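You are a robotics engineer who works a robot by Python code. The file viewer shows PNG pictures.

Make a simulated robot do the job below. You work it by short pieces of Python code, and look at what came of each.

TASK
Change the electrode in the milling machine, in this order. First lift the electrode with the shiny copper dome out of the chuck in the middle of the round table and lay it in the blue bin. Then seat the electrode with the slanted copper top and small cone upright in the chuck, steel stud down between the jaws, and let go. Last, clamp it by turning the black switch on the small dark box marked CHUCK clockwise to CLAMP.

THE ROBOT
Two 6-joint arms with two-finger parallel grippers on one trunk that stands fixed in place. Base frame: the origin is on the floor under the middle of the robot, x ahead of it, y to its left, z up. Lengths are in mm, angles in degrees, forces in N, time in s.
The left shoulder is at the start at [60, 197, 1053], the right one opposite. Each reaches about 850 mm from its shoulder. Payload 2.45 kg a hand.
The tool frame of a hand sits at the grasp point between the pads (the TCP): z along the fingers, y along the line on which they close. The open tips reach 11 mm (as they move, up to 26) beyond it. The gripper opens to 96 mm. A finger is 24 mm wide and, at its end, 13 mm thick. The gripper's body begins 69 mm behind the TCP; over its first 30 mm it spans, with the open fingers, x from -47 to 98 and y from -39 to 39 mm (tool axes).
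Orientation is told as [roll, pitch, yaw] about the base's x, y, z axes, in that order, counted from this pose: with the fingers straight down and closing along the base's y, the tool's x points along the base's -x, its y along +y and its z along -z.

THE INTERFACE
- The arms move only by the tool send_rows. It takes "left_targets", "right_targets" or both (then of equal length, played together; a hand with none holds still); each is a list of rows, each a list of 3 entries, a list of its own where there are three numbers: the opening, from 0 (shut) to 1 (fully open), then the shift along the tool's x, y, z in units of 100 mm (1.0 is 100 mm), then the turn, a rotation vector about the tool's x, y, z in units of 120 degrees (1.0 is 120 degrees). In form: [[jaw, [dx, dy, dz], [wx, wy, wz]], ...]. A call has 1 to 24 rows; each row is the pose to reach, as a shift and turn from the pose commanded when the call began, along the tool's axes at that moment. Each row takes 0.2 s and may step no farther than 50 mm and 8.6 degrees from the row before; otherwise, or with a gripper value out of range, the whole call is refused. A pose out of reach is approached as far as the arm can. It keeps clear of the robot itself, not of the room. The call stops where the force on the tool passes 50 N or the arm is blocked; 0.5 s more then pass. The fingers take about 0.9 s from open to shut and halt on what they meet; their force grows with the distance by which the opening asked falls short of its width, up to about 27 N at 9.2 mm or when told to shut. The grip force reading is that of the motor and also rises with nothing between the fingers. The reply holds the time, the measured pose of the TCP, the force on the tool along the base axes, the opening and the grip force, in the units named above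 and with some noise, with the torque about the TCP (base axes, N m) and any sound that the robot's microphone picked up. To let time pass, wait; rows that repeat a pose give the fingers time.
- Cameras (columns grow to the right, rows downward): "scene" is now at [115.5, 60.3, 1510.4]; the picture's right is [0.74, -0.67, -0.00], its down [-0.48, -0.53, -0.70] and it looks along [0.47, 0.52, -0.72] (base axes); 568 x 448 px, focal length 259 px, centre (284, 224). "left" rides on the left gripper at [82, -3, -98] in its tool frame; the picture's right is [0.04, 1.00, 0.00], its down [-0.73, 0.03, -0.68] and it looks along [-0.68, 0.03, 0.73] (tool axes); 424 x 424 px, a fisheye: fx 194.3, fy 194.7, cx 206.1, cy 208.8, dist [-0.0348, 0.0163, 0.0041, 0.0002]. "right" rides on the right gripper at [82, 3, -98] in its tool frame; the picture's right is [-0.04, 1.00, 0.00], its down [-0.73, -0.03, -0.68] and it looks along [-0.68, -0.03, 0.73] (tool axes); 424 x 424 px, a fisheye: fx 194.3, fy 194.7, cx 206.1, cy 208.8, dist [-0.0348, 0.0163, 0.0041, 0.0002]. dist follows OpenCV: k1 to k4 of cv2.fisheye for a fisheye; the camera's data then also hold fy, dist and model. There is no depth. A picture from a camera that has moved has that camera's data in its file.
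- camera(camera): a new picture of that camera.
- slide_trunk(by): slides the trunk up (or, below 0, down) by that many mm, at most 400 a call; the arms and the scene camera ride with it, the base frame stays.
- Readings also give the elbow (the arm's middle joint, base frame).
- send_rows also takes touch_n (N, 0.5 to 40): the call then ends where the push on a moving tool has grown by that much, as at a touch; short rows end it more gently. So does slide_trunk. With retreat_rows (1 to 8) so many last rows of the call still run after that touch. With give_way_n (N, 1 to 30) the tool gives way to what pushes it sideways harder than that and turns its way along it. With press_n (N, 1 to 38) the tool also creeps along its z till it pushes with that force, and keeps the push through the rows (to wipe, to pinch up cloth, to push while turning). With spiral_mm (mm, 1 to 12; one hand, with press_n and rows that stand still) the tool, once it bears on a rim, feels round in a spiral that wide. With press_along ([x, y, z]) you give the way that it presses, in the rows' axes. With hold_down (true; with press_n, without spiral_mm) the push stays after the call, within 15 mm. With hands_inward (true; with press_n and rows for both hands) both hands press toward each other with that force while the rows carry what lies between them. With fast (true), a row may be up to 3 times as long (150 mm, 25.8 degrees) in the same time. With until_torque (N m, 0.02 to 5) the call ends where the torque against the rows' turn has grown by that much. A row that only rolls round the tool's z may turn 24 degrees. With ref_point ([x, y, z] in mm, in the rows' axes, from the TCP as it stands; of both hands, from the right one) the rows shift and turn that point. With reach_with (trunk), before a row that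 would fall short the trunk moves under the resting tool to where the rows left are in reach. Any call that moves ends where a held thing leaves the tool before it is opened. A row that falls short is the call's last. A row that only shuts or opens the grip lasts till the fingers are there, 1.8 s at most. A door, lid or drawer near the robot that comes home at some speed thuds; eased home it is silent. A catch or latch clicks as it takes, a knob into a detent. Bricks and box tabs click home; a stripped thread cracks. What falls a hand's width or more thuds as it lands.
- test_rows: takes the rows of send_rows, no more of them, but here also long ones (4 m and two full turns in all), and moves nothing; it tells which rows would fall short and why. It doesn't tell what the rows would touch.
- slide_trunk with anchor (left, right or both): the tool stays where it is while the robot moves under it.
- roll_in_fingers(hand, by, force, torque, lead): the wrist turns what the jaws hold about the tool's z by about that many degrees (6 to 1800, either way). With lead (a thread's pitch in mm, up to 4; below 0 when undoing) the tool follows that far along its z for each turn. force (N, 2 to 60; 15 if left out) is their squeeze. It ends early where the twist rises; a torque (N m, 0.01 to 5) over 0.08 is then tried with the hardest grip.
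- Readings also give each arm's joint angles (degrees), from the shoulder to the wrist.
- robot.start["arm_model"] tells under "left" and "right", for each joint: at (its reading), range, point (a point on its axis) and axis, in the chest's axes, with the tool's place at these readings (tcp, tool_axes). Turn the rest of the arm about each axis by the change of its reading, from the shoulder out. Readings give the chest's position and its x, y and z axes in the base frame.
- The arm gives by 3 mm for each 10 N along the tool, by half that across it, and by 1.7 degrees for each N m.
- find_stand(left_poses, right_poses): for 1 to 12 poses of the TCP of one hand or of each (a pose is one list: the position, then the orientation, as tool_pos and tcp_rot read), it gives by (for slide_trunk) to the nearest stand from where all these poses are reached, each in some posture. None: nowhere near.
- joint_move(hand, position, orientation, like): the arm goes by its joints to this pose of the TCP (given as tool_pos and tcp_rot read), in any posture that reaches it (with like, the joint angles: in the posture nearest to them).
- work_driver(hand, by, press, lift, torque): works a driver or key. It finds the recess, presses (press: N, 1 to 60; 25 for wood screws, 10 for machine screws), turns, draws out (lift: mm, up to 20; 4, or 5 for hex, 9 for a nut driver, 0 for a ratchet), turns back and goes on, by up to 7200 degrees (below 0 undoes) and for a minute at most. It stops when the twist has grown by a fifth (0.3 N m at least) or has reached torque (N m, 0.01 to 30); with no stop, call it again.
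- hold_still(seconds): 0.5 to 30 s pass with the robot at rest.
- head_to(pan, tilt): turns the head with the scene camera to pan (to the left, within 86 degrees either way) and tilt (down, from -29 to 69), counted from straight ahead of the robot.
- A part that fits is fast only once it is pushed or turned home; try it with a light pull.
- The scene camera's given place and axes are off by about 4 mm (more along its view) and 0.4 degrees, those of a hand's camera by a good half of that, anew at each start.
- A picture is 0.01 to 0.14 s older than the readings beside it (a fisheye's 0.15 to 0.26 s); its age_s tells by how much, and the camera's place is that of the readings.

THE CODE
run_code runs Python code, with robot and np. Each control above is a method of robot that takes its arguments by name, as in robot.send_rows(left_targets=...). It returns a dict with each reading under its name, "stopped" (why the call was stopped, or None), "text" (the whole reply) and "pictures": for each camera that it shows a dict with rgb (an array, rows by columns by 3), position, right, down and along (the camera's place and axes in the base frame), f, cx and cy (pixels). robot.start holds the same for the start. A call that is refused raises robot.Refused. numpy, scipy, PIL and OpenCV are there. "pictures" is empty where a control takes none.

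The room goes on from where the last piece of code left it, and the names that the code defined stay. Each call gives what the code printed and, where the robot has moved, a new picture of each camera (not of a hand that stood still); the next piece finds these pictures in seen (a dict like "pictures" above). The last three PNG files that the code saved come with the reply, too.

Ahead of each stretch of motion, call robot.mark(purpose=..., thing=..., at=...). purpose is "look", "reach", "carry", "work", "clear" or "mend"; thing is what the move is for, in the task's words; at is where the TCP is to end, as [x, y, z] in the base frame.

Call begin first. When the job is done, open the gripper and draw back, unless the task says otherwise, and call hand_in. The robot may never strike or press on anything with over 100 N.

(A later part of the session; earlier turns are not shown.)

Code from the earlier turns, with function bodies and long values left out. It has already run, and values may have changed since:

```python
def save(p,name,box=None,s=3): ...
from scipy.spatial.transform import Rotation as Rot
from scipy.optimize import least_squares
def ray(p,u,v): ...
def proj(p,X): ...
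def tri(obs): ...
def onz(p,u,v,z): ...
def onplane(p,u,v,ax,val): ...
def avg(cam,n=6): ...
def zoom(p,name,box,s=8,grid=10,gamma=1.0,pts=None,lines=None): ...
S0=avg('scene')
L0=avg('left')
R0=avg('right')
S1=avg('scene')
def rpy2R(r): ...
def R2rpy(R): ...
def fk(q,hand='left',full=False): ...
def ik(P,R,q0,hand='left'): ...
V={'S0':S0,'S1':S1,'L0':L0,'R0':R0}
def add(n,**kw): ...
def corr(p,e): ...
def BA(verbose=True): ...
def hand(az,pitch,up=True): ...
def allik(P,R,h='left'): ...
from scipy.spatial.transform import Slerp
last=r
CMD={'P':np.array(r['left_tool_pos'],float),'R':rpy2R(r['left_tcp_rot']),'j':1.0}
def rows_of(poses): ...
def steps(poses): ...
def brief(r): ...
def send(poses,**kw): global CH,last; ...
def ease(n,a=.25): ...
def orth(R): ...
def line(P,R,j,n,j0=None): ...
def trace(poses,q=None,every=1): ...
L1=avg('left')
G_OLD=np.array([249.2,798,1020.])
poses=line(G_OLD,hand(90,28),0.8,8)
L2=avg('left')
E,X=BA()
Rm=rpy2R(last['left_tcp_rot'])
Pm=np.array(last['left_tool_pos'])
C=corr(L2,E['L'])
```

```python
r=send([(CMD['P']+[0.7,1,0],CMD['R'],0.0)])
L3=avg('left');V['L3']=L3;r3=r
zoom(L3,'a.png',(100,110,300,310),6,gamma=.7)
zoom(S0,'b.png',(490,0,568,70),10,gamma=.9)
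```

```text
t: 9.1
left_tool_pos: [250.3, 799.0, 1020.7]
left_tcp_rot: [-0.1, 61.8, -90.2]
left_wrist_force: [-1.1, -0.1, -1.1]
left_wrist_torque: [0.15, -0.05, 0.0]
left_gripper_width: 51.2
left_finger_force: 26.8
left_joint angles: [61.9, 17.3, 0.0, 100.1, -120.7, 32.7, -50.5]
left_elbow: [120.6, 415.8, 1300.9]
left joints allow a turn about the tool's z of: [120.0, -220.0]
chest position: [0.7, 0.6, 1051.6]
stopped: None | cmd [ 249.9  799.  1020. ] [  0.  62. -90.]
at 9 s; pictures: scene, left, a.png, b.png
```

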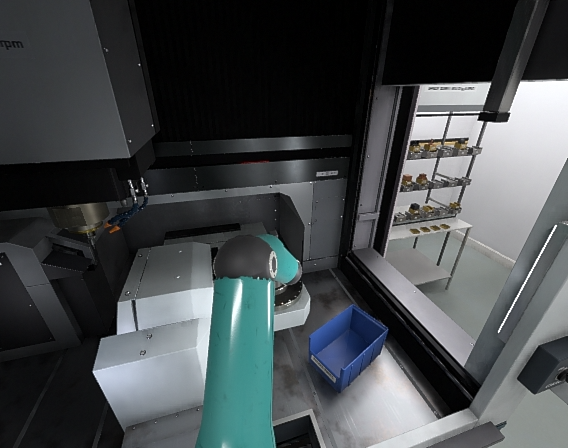

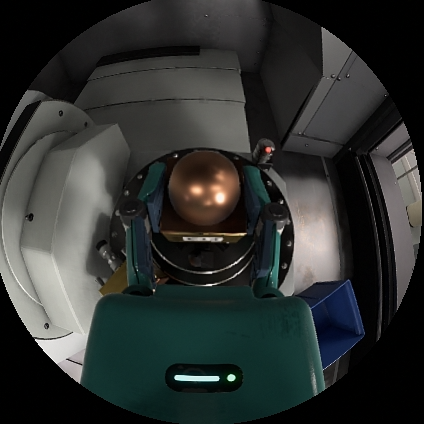

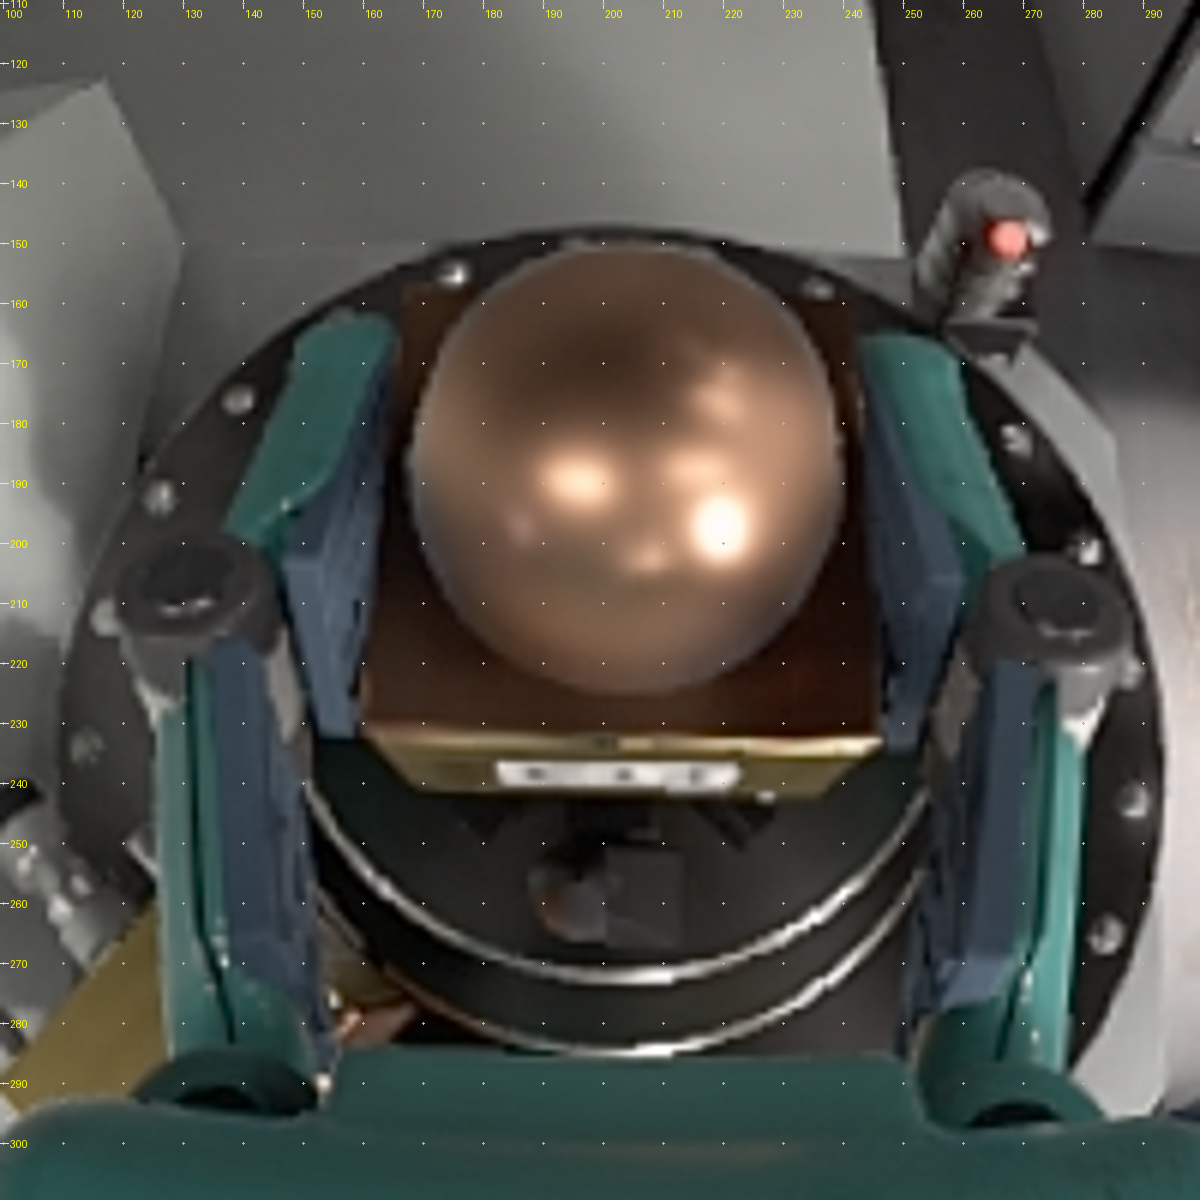

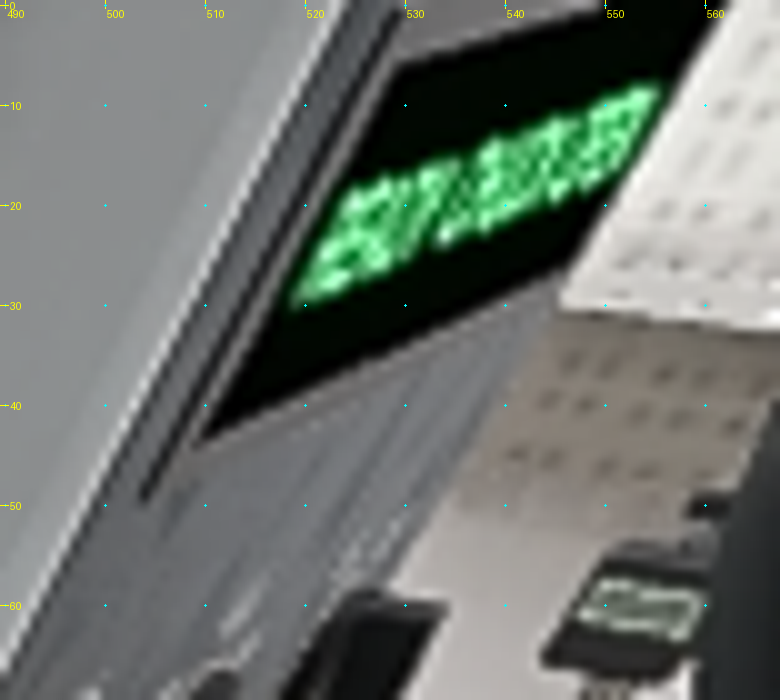

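```python
tgt=CMD['P']+[0,0,68]
robot.mark(purpose="carry",thing="electrode with the shiny copper dome",at=tgt.tolist())
r=send(line(tgt,CMD['R'],0.0,12),touch_n=22)
L4=avg('left');V['L4']=L4;r4=r
zoom(L4,'a.png',(100,110,300,310),6,gamma=.7)
```

```text
t: 13.1
left_tool_pos: [249.0, 799.5, 1089.8]
left_tcp_rot: [0.0, 61.8, -90.2]
left_wrist_force: [-0.4, -0.1, -10.1]
left_wrist_torque: [-0.04, 0.0, 0.01]
left_gripper_width: 51.2
left_finger_force: 27.8
left_joint angles: [60.3, 10.9, 0.0, 96.0, -103.3, 30.1, -70.1]
left_elbow: [107.2, 385.7, 1327.9]
left joints allow a turn about the tool's z of: [100.0, -240.0]
chest position: [-0.0, 1.1, 1052.3]
stopped: None | cmd [ 249.9  799.  1088. ] [  0.  62. -90.]
at 13 s; pictures: scene, left, a.png
```

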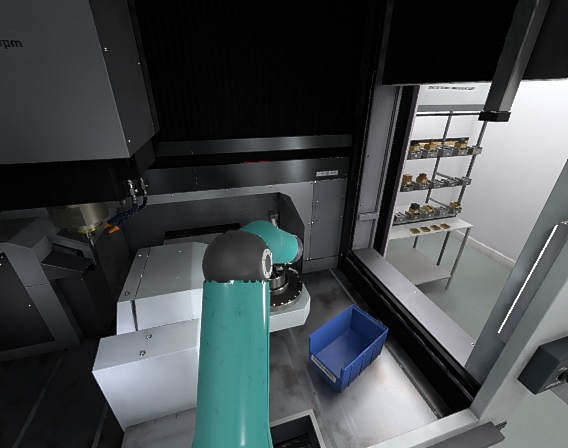

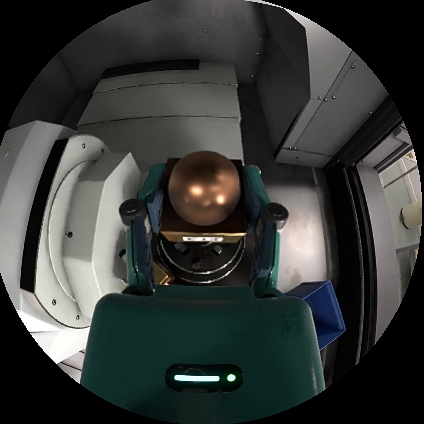

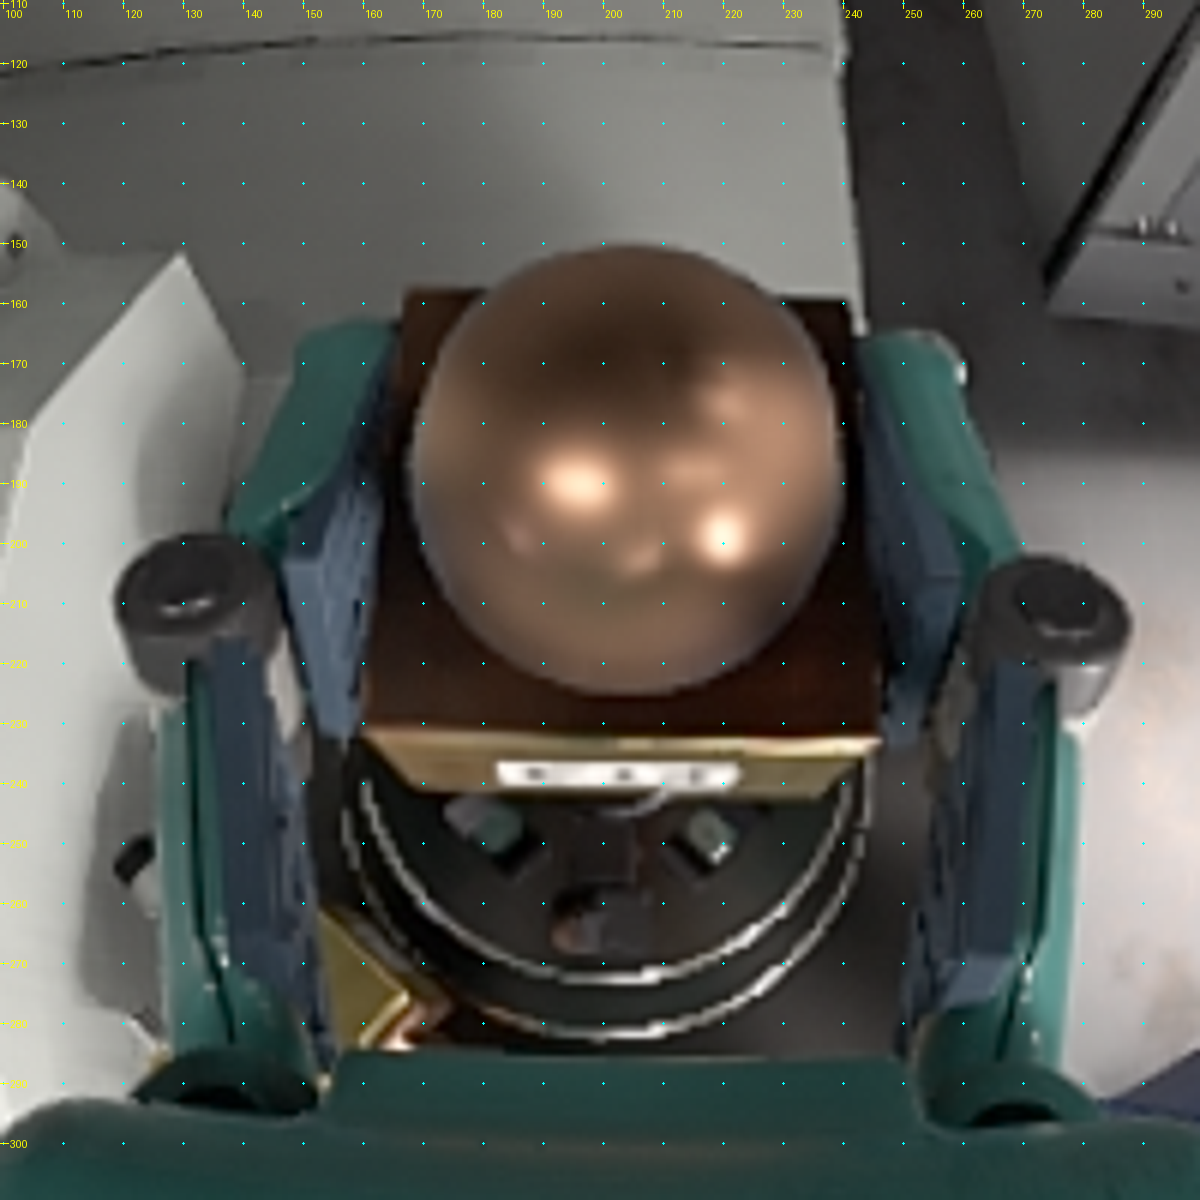

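```python
CS=corr(S1,E['S'])
print('front wall top',tri([(corr(S1,E['S']),324,363.5),(corr(L0,E['L']),254,110.8),(corr(R0,E['R']),346,122),(corr(S0,E['S']),238,261.5)]))
def bez(ctrl,s):
    c=[np.array(x,float) for x in ctrl]
    while len(c)>1:c=[a+(b-a)*s for a,b in zip(c,c[1:])]
    return c[0]
def curve(ctrl,R,j,n,rot=(0,1),jr=(0,1),Rmid=None,a=.25):
    ctrl=[CMD['P']]+list(ctrl);out=[]
    for s in ease(n,a):
        u=np.clip((s-rot[0])/(rot[1]-rot[0]),0,1)
        if Rmid is None: Rr=Slerp([0,1],Rot.from_matrix([CMD['R'],R]))(u).as_matrix()
        else:
            A=Slerp([0,1],Rot.from_matrix([CMD['R'],Rmid]))(u).as_matrix();B=Slerp([0,1],Rot.from_matrix([Rmid,R]))(u).as_matrix()
            Rr=Slerp([0,1],Rot.from_matrix([A,B]))(u).as_matrix()
        w=np.clip((s-jr[0])/(jr[1]-jr[0]),0,1)
        out.append((bez(ctrl,s),Rr,CMD['j']+(j-CMD['j'])*w))
    return out
R_BIN=hand(21.8,68,False)
poses=curve([[345,715,1100],[465,604,1040],[474,607.5,900]],R_BIN,0.0,24,a=.2)
print(steps(poses));q=trace(poses)
trace([([477,609,820],R_BIN,0),([478.8,609.5,743],R_BIN,0)],q)
print(robot.test_rows(left_targets=rows_of(poses))['text'])
```

```text
front wall top (array([362.3, 558.8, 766.3]), [array([0.5, 1.3]), array([0.4, 0.3]), array([0.7, 0.1]), array([-0.1,  0.2])])
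(np.float64(20.732017192163394), np.float64(6.686347142960838))
0 [ 252.  798. 1088.] [  60.   11.   96. -103.   31.  -69.] e0.0 elb [ 110.  391. 1326.] wr [ 252.  602. 1193.]
1 [ 256.  794. 1089.] [  59.   11.   96. -100.   32.  -70.] e0.0 elb [ 112.  390. 1326.] wr [ 259.  600. 1196.]
2 [ 264.  786. 1089.] [ 57.  12.  94. -94.  35. -72.] e0.0 elb [ 116.  388. 1326.] wr [ 271.  596. 1203.]
3 [ 277.  775. 1089.] [ 54.  12.  93. -87.  38. -73.] e0.0 elb [ 121.  387. 1326.] wr [ 289.  590. 1211.]
4 [ 292.  762. 1089.] [ 51.  13.  90. -80.  43. -73.] e0.0 elb [ 129.  387. 1324.] wr [ 309.  584. 1220.]
5 [ 307.  748. 1087.] [ 48.  14.  88. -74.  47. -72.] e0.0 elb [ 137.  387. 1322.] wr [ 329.  579. 1228.]
6 [ 322.  735. 1084.] [ 45.  15.  85. -69.  51. -70.] e0.0 elb [ 145.  387. 1319.] wr [ 347.  574. 1234.]
7 [ 337.  721. 1080.] [ 43.  17.  82. -64.  54. -67.] e0.0 elb [ 154.  388. 1315.] wr [ 363.  570. 1239.]
8 [ 352.  708. 1074.] [ 41.  18.  80. -59.  57. -64.] e0.0 elb [ 162.  389. 1311.] wr [ 378.  566. 1243.]
9 [ 367.  695. 1068.] [ 40.  19.  77. -55.  59. -60.] e0.0 elb [ 171.  390. 1307.] wr [ 391.  564. 1245.]
10 [ 381.  682. 1060.] [ 39.  21.  75. -51.  61. -56.] e0.0 elb [ 178.  391. 1303.] wr [ 402.  562. 1245.]
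11 [ 394.  670. 1051.] [ 38.  22.  74. -47.  62. -52.] e0.0 elb [ 185.  392. 1299.] wr [ 411.  560. 1243.]
12 [ 407.  659. 1041.] [ 38.  23.  73. -44.  62. -48.] e0.0 elb [ 191.  394. 1295.] wr [ 419.  560. 1239.]
13 [ 419.  649. 1030.] [ 37.  24.  72. -40.  61. -43.] e0.0 elb [ 195.  395. 1291.] wr [ 424.  560. 1232.]
14 [ 430.  639. 1017.] [ 37.  25.  72. -36.  59. -39.] e0.0 elb [ 199.  397. 1287.] wr [ 427.  560. 1224.]
15 [ 440.  631. 1003.] [ 38.  26.  73. -33.  57. -35.] e0.0 elb [ 201.  399. 1284.] wr [ 428.  561. 1213.]
16 [450. 623. 988.] [ 38.  27.  74. -29.  54. -30.] e0.0 elb [ 203.  402. 1280.] wr [ 427.  562. 1200.]
17 [457. 617. 972.] [ 39.  28.  76. -26.  50. -27.] e0.0 elb [ 204.  405. 1277.] wr [ 425.  564. 1185.]
18 [464. 613. 955.] [ 40.  28.  78. -22.  46. -24.] e0.0 elb [ 204.  409. 1273.] wr [ 420.  567. 1167.]
19 [469. 609. 937.] [ 42.  29.  80. -18.  41. -22.] e0.0 elb [ 204.  414. 1268.] wr [ 413.  570. 1147.]
20 [472. 608. 920.] [ 43.  30.  82. -14.  36. -21.] e0.0 elb [ 204.  419. 1263.] wr [ 407.  573. 1129.]
21 [473. 607. 909.] [ 44.  31.  83. -11.  33. -21.] e0.0 elb [ 204.  423. 1259.] wr [ 401.  575. 1116.]
22 [474. 607. 902.] [ 45.  31.  84.  -9.  31. -21.] e0.0 elb [ 204.  425. 1257.] wr [ 398.  576. 1108.]
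23 [474. 608. 900.] [ 45.  31.  84.  -8.  31. -21.] e0.0 elb [ 204.  426. 1256.] wr [ 397.  577. 1105.]
0 [477 609 820] [ 47.  40.  84.  -8.  22. -23.] e0.0 elb [ 225.  446. 1211.] wr [ 400.  578. 1025.]
1 [479. 610. 743.] [ 49.  50.  80.  -7.  16. -25.] e0.0 elb [ 243.  461. 1157.] wr [402. 579. 948.]
every row is in reach
at 13 s; pictures: scene
```

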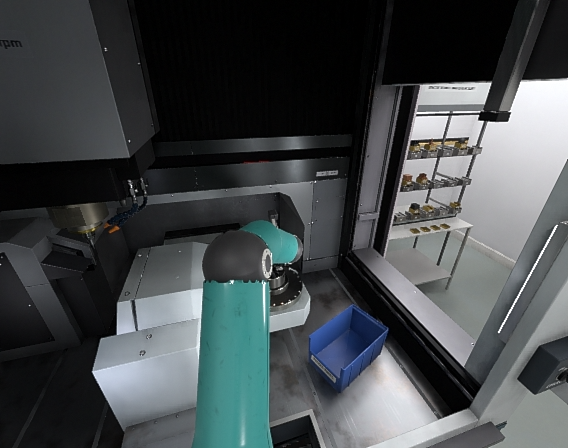

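```python
R_BIN=hand(21.8,66,False)
poses=curve([[345,715,1100],[465,604,1040],[475,607.5,890]],R_BIN,0.0,24,a=.2)
print(steps(poses),'lowest camera over TCP',min((R@[82,-3,-98])[2] for P,R,j in poses))
robot.mark(purpose="carry",thing="electrode with the shiny copper dome",at=[479,609,743])
r=send(poses)
L5=avg('left');V['L5']=L5;r5=r
S5=avg('scene')
zoom(L5,'a.png',(60,30,360,330),4,gamma=.7)
zoom(S5,'b.png',(240,240,400,400),7,gamma=.7)
```

```text
(np.float64(20.763240816560767), np.float64(6.728887774696161)) lowest camera over TCP 56.17505011675927
t: 18.2
left_tool_pos: [474.3, 605.5, 890.3]
left_tcp_rot: [0.1, -23.8, 21.4]
left_wrist_force: [-0.1, 0.9, -10.9]
left_wrist_torque: [-0.04, 0.06, 0.0]
left_gripper_width: 51.2
left_finger_force: 26.7
left_joint angles: [45.6, 31.0, 0.0, 86.4, -6.3, 26.8, -23.4]
left_elbow: [202.8, 425.6, 1256.9]
left joints allow a turn about the tool's z of: [150.0, -190.0]
chest position: [0.4, 0.9, 1052.3]
stopped: None | cmd [475.  607.5 890. ] [ -0.  -24.   21.8]
at 18 s; pictures: scene, left, a.png, b.png
```

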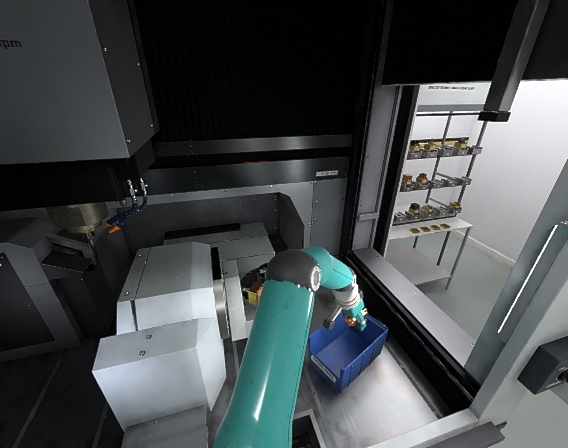

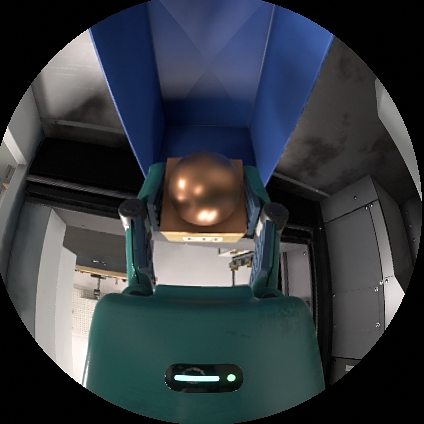

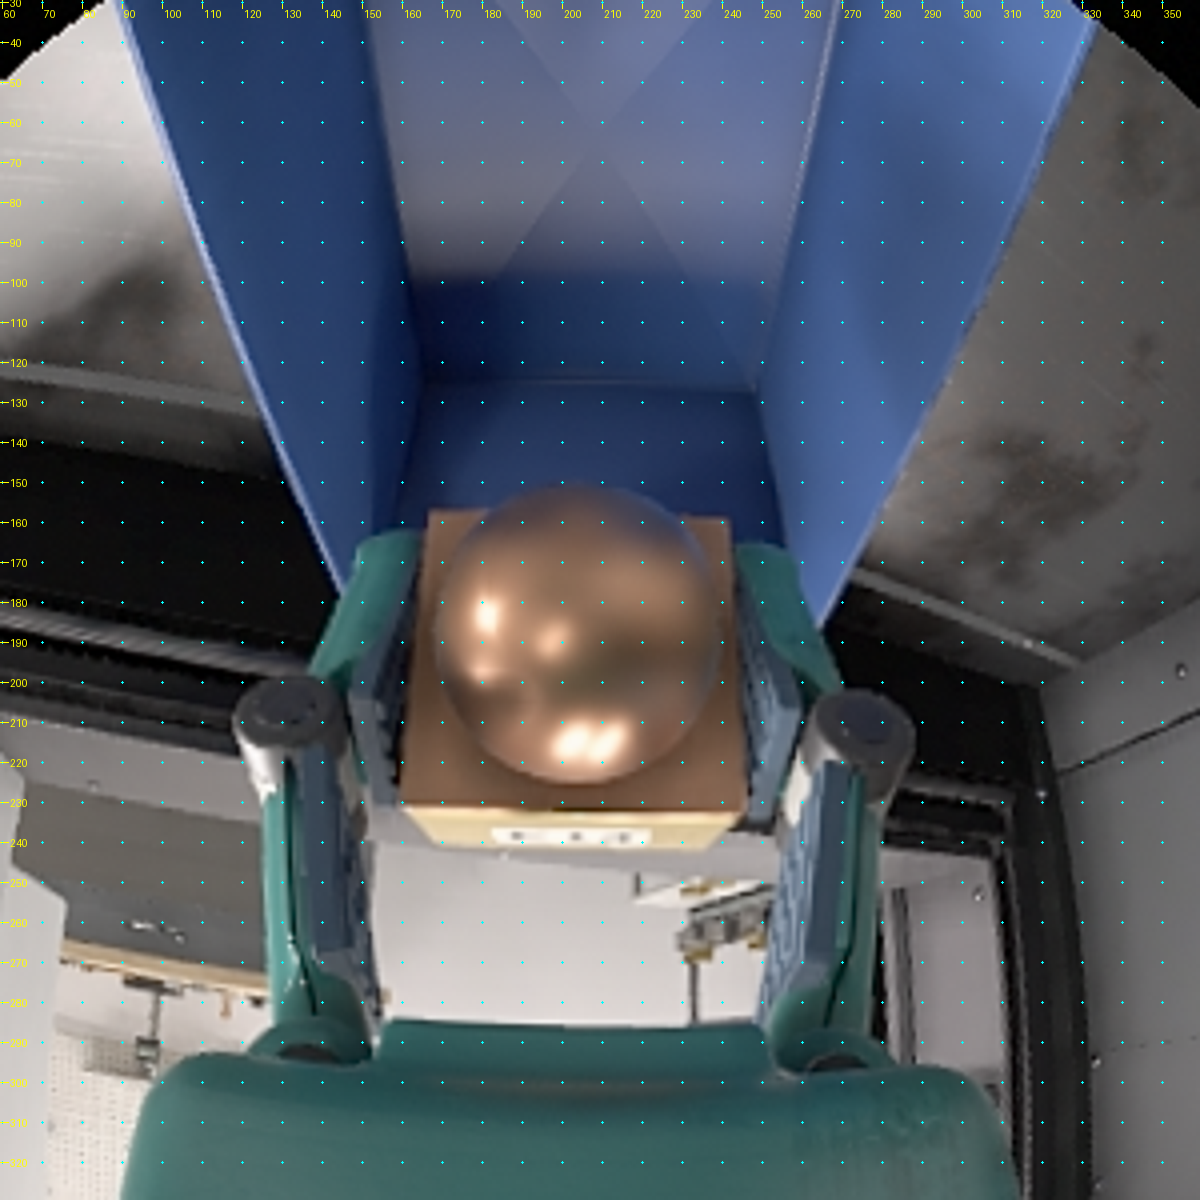

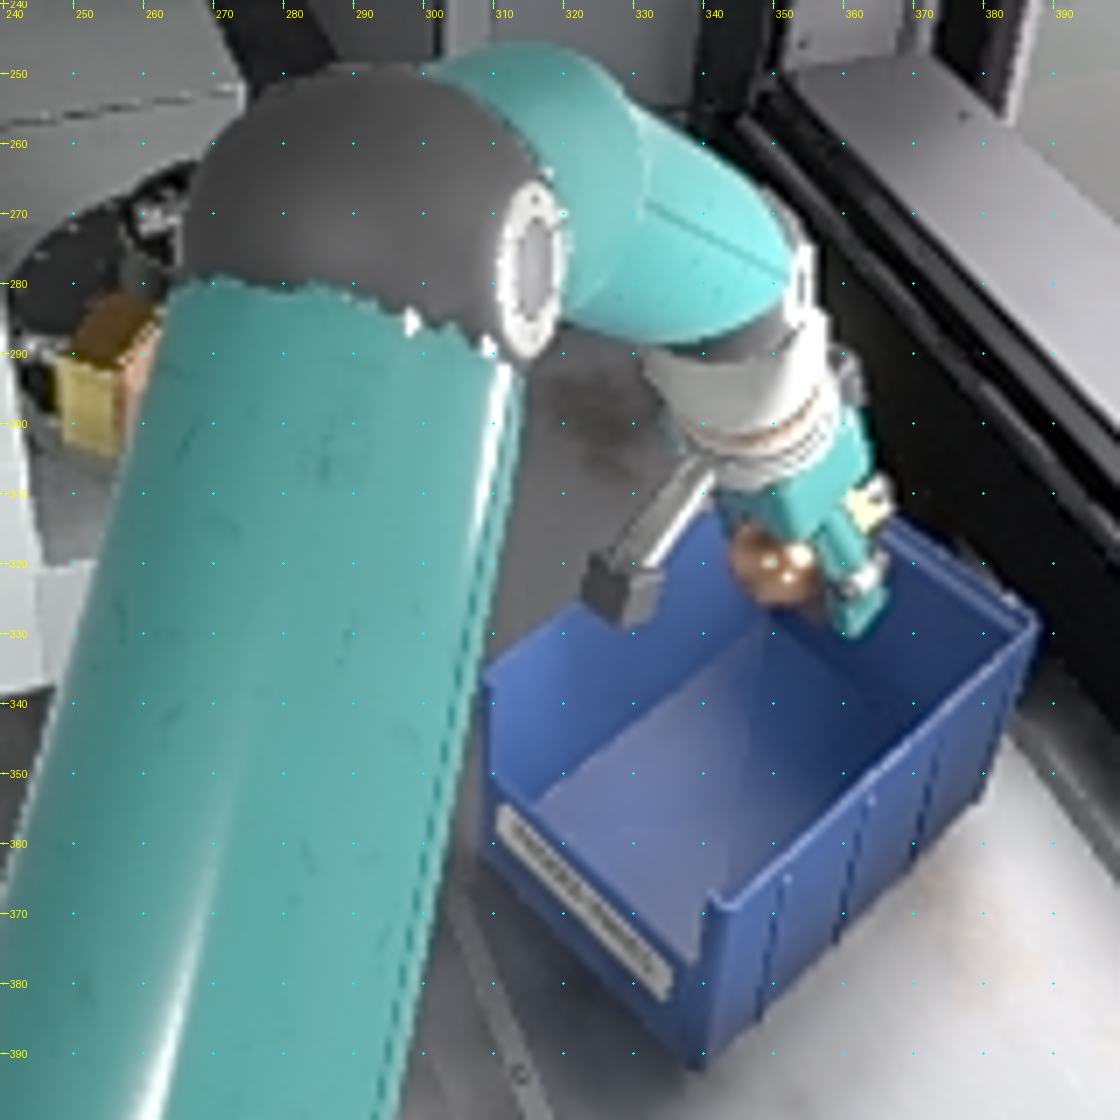

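```python
C=corr(L5,E['L'])
h=np.array([np.cos(np.radians(21.8)),np.sin(np.radians(21.8)),0]);n=np.array([-h[1],h[0],0]);T=np.array([478,609,0])
print(tri([(C,247.8,126.5),(corr(L0,E['L']),279,155),(corr(R0,E['R']),353,159),(corr(S1,E['S']),349,328)]))
print(tri([(C,165.5,125),(corr(L1,E['L']),315,277)]))
for nm,uv,z in [('floor L',(165.5,125),716),('floor R',(247.8,126.5),716),('mid',(209.5,64),716),('rim',(101,68),827),('rim',(141,168),827),('rim',(320,56),827),('rim',(273,166),827)]:
    p=onz(C,*uv,z);print(nm,p,'along',((p-T)@h).round(1),'across',((p-T)@n).round(1))
print('front wall',(np.array([362.3,558.8,0])-T)@h)
zoom(L3,'a.png',(85,225,175,305),12,gamma=.7)
```

```text
(array([537.6, 703.2, 717. ]), [array([-0.6,  1.2]), array([ 0.4, -0.3]), array([-0.1, -0.5]), array([ 0.5, -0. ])])
(array([599.3, 584.2, 702.9]), [array([-0.2,  0.2]), array([-0.1, -0.1])])
floor L [586.7 583.4 716. ] along 91.4 across -64.1
floor R [535.6 703.1 716. ] along 88.4 across 66.0
mid [463.2 603.6 716. ] along -15.7 across 0.5
rim [442.7 514.7 827. ] along -67.8 across -74.4
rim [556.  562.8 827. ] along 55.3 across -71.9
rim [374.4 641.3 827. ] along -84.2 across 68.5
rim [491.7 692.2 827. ] along 43.6 across 72.2
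front wall -126.06847551474348
at 18 s; pictures: a.png
```

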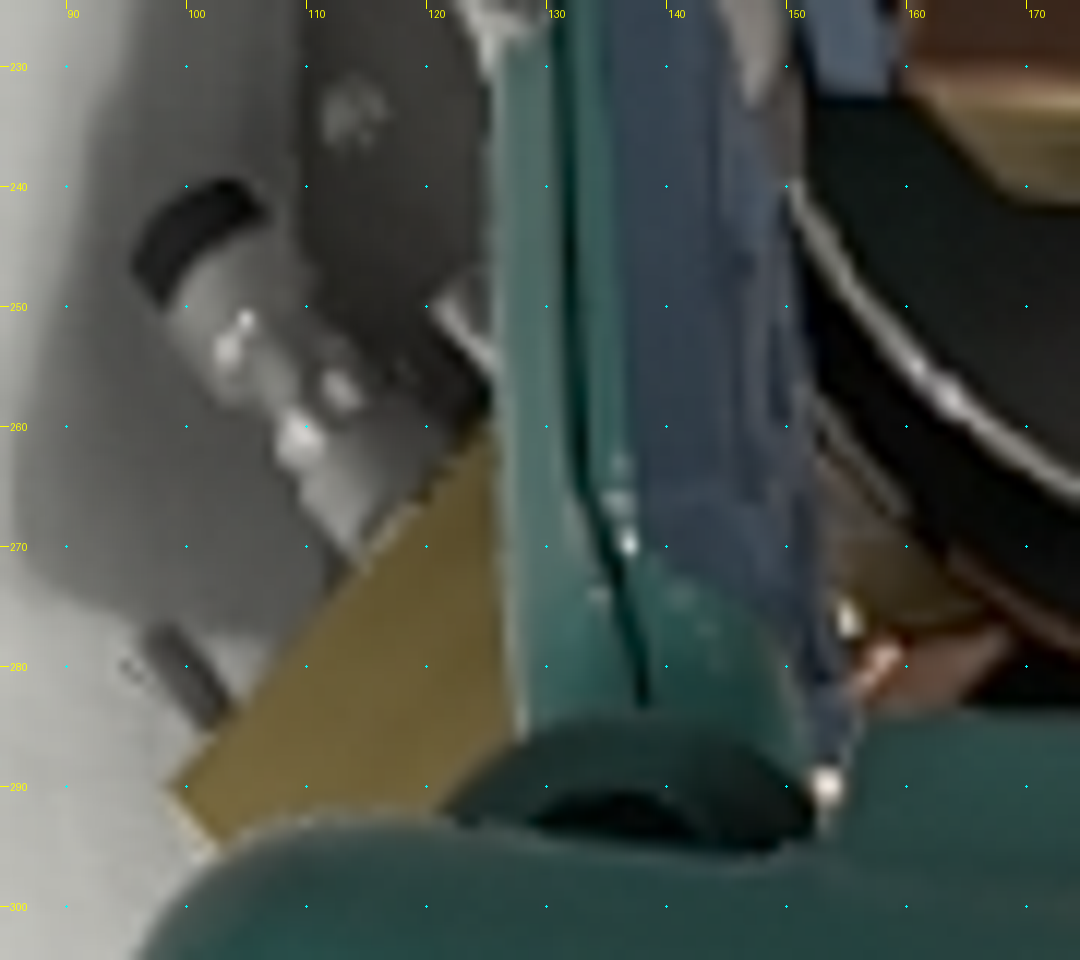

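```python
tip=onz(corr(L3,E['L']),100,244,950);print(tip,np.linalg.norm(tip[:2]-[174.2,747.6]))
assert np.linalg.norm(tip[:2]-[174.2,747.6])<56
r=send(line([478,609.5,760],R_BIN,0.0,8))
if r['stopped'] is None and r['left_wrist_force'][2]<-7:
    P=CMD['P'].copy()
    r=send([(P-[0,0,3*i],R_BIN,0.0) for i in range(1,12)],touch_n=6)
```

```text
[142.2 771.8 950. ] 40.120319041602805
t: 20.3
left_tool_pos: [477.4, 608.1, 761.1]
left_tcp_rot: [0.2, -23.8, 21.4]
left_wrist_force: [0.3, 0.3, -11.2]
left_wrist_torque: [-0.05, 0.06, 0.04]
left_gripper_width: 51.2
left_finger_force: 27.1
left_joint angles: [48.9, 46.6, 0.0, 83.4, -3.9, 14.0, -28.0]
left_elbow: [235.0, 456.4, 1177.0]
left joints allow a turn about the tool's z of: [140.0, -200.0]
chest position: [0.5, 0.9, 1052.3]
stopped: None | cmd [478.  609.5 760. ] [  0.  -24.   21.8]
t: 23.2
left_tool_pos: [477.2, 607.7, 732.7]
left_tcp_rot: [0.2, -23.9, 21.4]
left_wrist_force: [-0.1, 1.0, -5.6]
left_wrist_torque: [0.01, -0.02, 0.04]
left_gripper_width: 51.2
left_finger_force: 26.7
left_joint angles: [49.7, 50.3, 0.0, 82.1, -1.9, 11.4, -30.6]
left_elbow: [240.5, 462.8, 1151.7]
left joints allow a turn about the tool's z of: [140.0, -200.0]
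chest position: [0.1, 0.6, 1052.2]
stopped in row 11 (left hand): the force on the tool changed by as much as was asked; the commanded pose now lies on the row's line, as far along as the tool got
stopped: stopped in row 11 (left hand): the force on the tool changed by as much as was asked; the commanded pose now lies on the row's line, as far along as the tool got | cmd [477.2 607.7 732.7] [  0.2 -23.9  21.4]
at 23 s; pictures: scene, left
```

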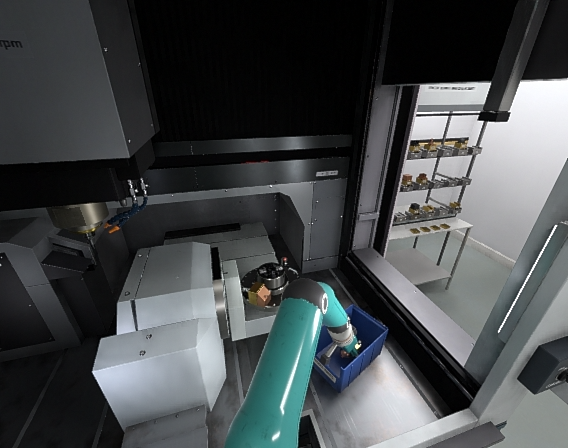

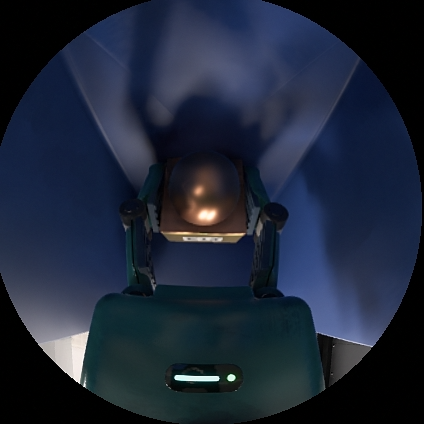

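```python
robot.mark(purpose="clear",thing="electrode with the shiny copper dome",at=[470,605,880])
r=send([(CMD['P'],CMD['R'],0.70)])
S6=avg('scene');V['S6']=S6
zoom(S6,'a.png',(230,245,310,315),14,gamma=.7)
def circ(c,rad,z,n=40): 
    t=np.linspace(0,2*np.pi,n);return np.c_[c[0]+rad*np.cos(t),c[1]+rad*np.sin(t),np.full(n,z)]
def fitcirc(obs,x0):
    def f(x):
        return [np.linalg.norm((lambda o,d:(o+d*(x[2]-o[2])/d[2]))(*ray(corr(V[v],E[v[0]]),*uv))[:2]-x[:2])-x[3] for v,L in obs.items() for uv in L]
    s=least_squares(f,x0);return s.x.round(1),np.round(s.fun,1)
rim={'L1':[(168.5,157),(170,167.5),(181,182.5),(206,190.4),(220,187.5),(240,164),(174,140)],'L2':[(147,225),(156,249),(165,258),(207.5,270),(232,262),(258.5,222),(157,183)],'L4':[(160.5,245),(168,259),(207,272.3),(224,265),(240,240)],'L0':[(352,112),(356,102),(366,96),(355,126)]}
print('chuck top rim',fitcirc(rim,[250,800,980,45]))
fl={'L1':[(164.3,170),(190,205),(207,207.4),(220,205),(243,177)],'L2':[(145,228),(180,280),(207,283),(234,274),(258.3,234)],'L4':[(157.5,248),(205,282),(227,273)],'L0':[(339.5,110),(343,96),(345,124)]}
print('flange',fitcirc(fl,[250,800,945,52]))
tb={'L1':[(269.7,180),(210,242.5),(250,226),(180,238.5),(150,141),(175,123),(262,150)],'L3':[(293.5,240),(109.5,235),(200,147),(130,178),(280,183)],'L0':[(320.7,105),(345,141.3),(378,97),(325,125)]}
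print('table',fitcirc(tb,[250,800,925,105]))
```

```text
t: 24.8
left_tool_pos: [477.5, 607.0, 732.7]
left_tcp_rot: [0.2, -23.8, 21.4]
left_wrist_force: [-0.1, -1.2, 0.2]
left_mean force: [-0.02, 0.07, -1.16]
left_wrist_torque: [-0.03, 0.02, -0.04]
left_gripper_width: 67.0
left_finger_force: 0.2
left_joint angles: [49.7, 50.5, 0.0, 81.7, -2.4, 11.8, -30.1]
left_elbow: [244.6, 463.1, 1154.9]
left joints allow a turn about the tool's z of: [140.0, -200.0]
chest position: [0.4, 0.8, 1050.5]
stopped: None | cmd [477.2 607.7 732.7] [  0.2 -23.9  21.4]
chuck top rim (array([249.2, 799.3, 988.8,  47.7]), array([-0.2, -0.3, -0.3, -0.1,  0. ,  0.3,  1.1, -1.1,  0.1, -0.1, -0.9,
       -1. , -0.6, -0.3,  0.5,  1.4,  1.1,  0.6, -0.1,  0.6, -0.2, -0.6,
        0.1]))
flange (array([249.4, 798.1, 948.5,  59.2]), array([ 0.7,  0.1,  0.4,  1.2,  1.3, -0.6, -0.4, -1.5, -0.8, -0.2, -0.2,
        0.9,  0.8, -0.4,  0.3, -1.7]))
table (array([250.8, 799.2, 932.6, 109.7]), array([-1.8,  0.3,  0.4,  0.5,  2.4,  0.9, -0.4,  0. , -2.1, -2.7, -0.9,
        5.5,  1.6, -2.5,  0.1, -1.5]))
at 25 s; pictures: scene, left, a.png
```

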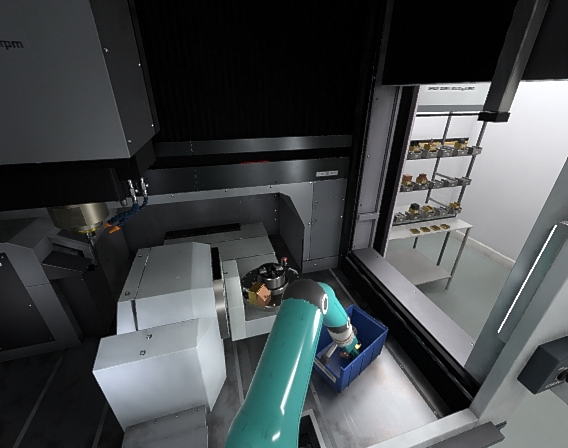

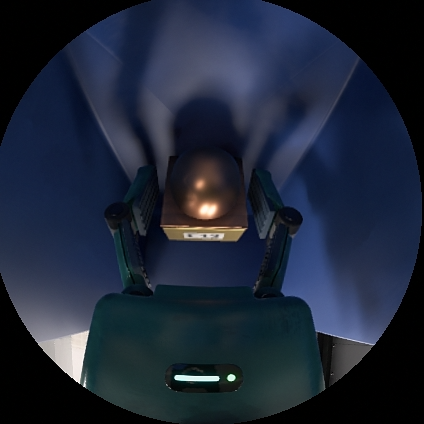

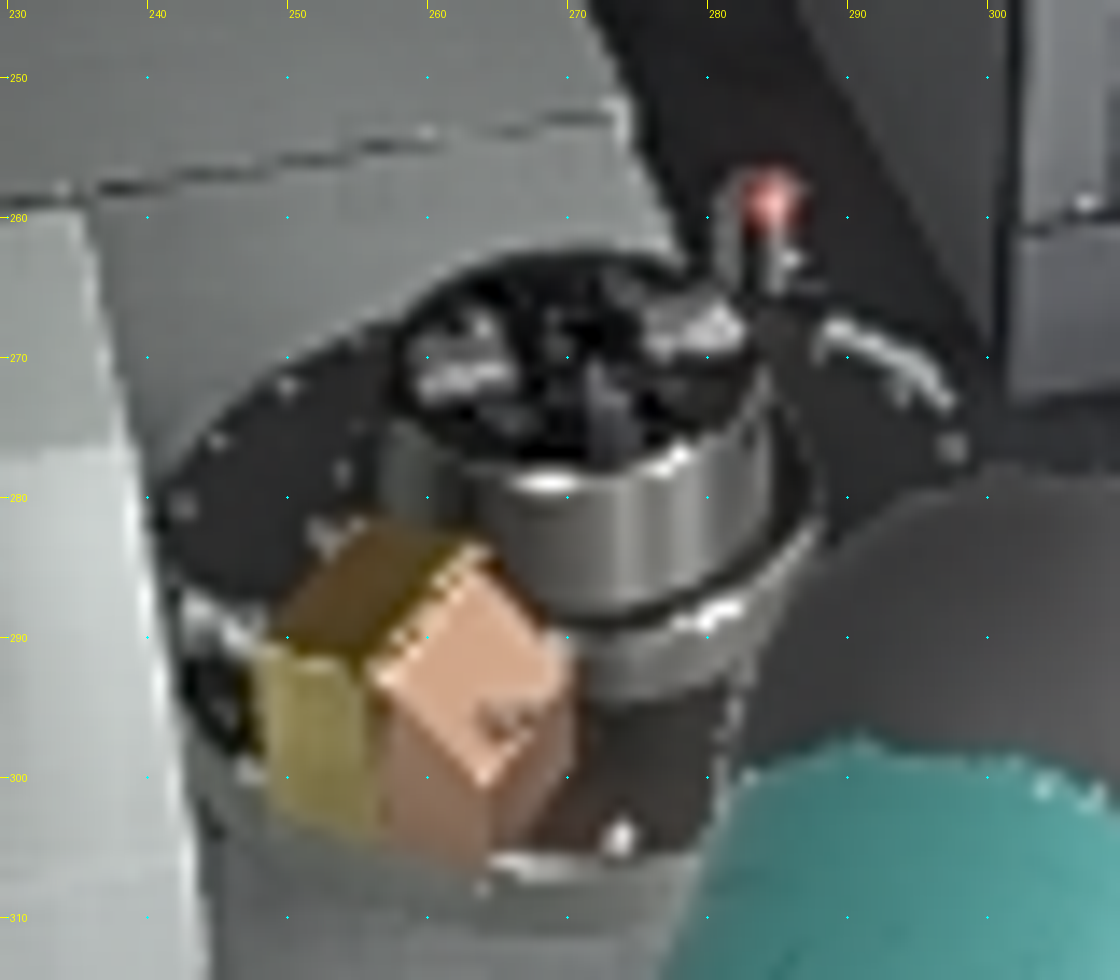

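```python
def CC(v): return corr(V[v],E[v[0]])
cN=np.array([185.3,738.0,951.3]);aN=np.array([0.770,-0.638,0]);bN=np.array([0.638,0.770,0]);ez=np.array([0,0,1.])
def loc(p): d=np.array(p)-cN;return np.round([d@aN,d@bN,p[2]],1)
for nm,o in {'slant base near':{'L1':(150.3,225.3),'L0':(343,77.3),'S0':(147.5,221),'S6':(255.8,293)},
 'slant base far':{'L1':(172.5,201.5),'L0':(350.5,92),'S0':(152.3,210.8),'S6':(263,285)},
 'slant top near':{'L1':(166.7,239.3),'L0':(331.8,81),'S0':(159.3,226.5),'S6':(264,300.8)},
 'slant top far':{'L1':(187.5,217),'L0':(339.3,94.8),'S0':(163,215.5),'S6':(270.7,292.8)}}.items():
    p,e=tri([(CC(v),*uv) for v,uv in o.items()]);print(nm,p,loc(p),np.abs(e).max())
def boxl(c,A,B,Cc,a0,a1,w):
    P=lambda i,j,k:c+A*i+B*j*w+Cc*k*w
    L=[[P(i,-1,-1),P(i,1,-1),P(i,1,1),P(i,-1,1),P(i,-1,-1)] for i in(a0,a1)]
    return L+[[P(a0,j,k),P(a1,j,k)] for j in(-1,1) for k in(-1,1)]
LN=boxl(cN,aN,bN,ez,-15,15,25.6)+[circ([249.4,800],50,984),circ([249.4,800],60,945),circ([249.4,800],112,926)]
zoom(CC('L1'),'a.png',(120,130,280,260),7,gamma=.7,lines=LN)
zoom(CC('L0'),'b.png',(310,55,390,145),12,gamma=.7,lines=LN)
zoom(CC('S6'),'c.png',(230,245,310,315),14,gamma=.7,lines=LN)
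```

```text
slant base near [182.2 707.8 977. ] [ 16.9 -25.2 977. ] 0.9
slant base far [210.4 739.3 977.9] [ 18.5  17.  977.9] 0.4
slant top near [201.7 691.6 954.7] [ 42.2 -25.3 954.7] 0.4
slant top far [229.6 722.7 956.6] [ 43.9  16.5 956.6] 0.7
at 25 s; pictures: a.png, b.png, c.png
```

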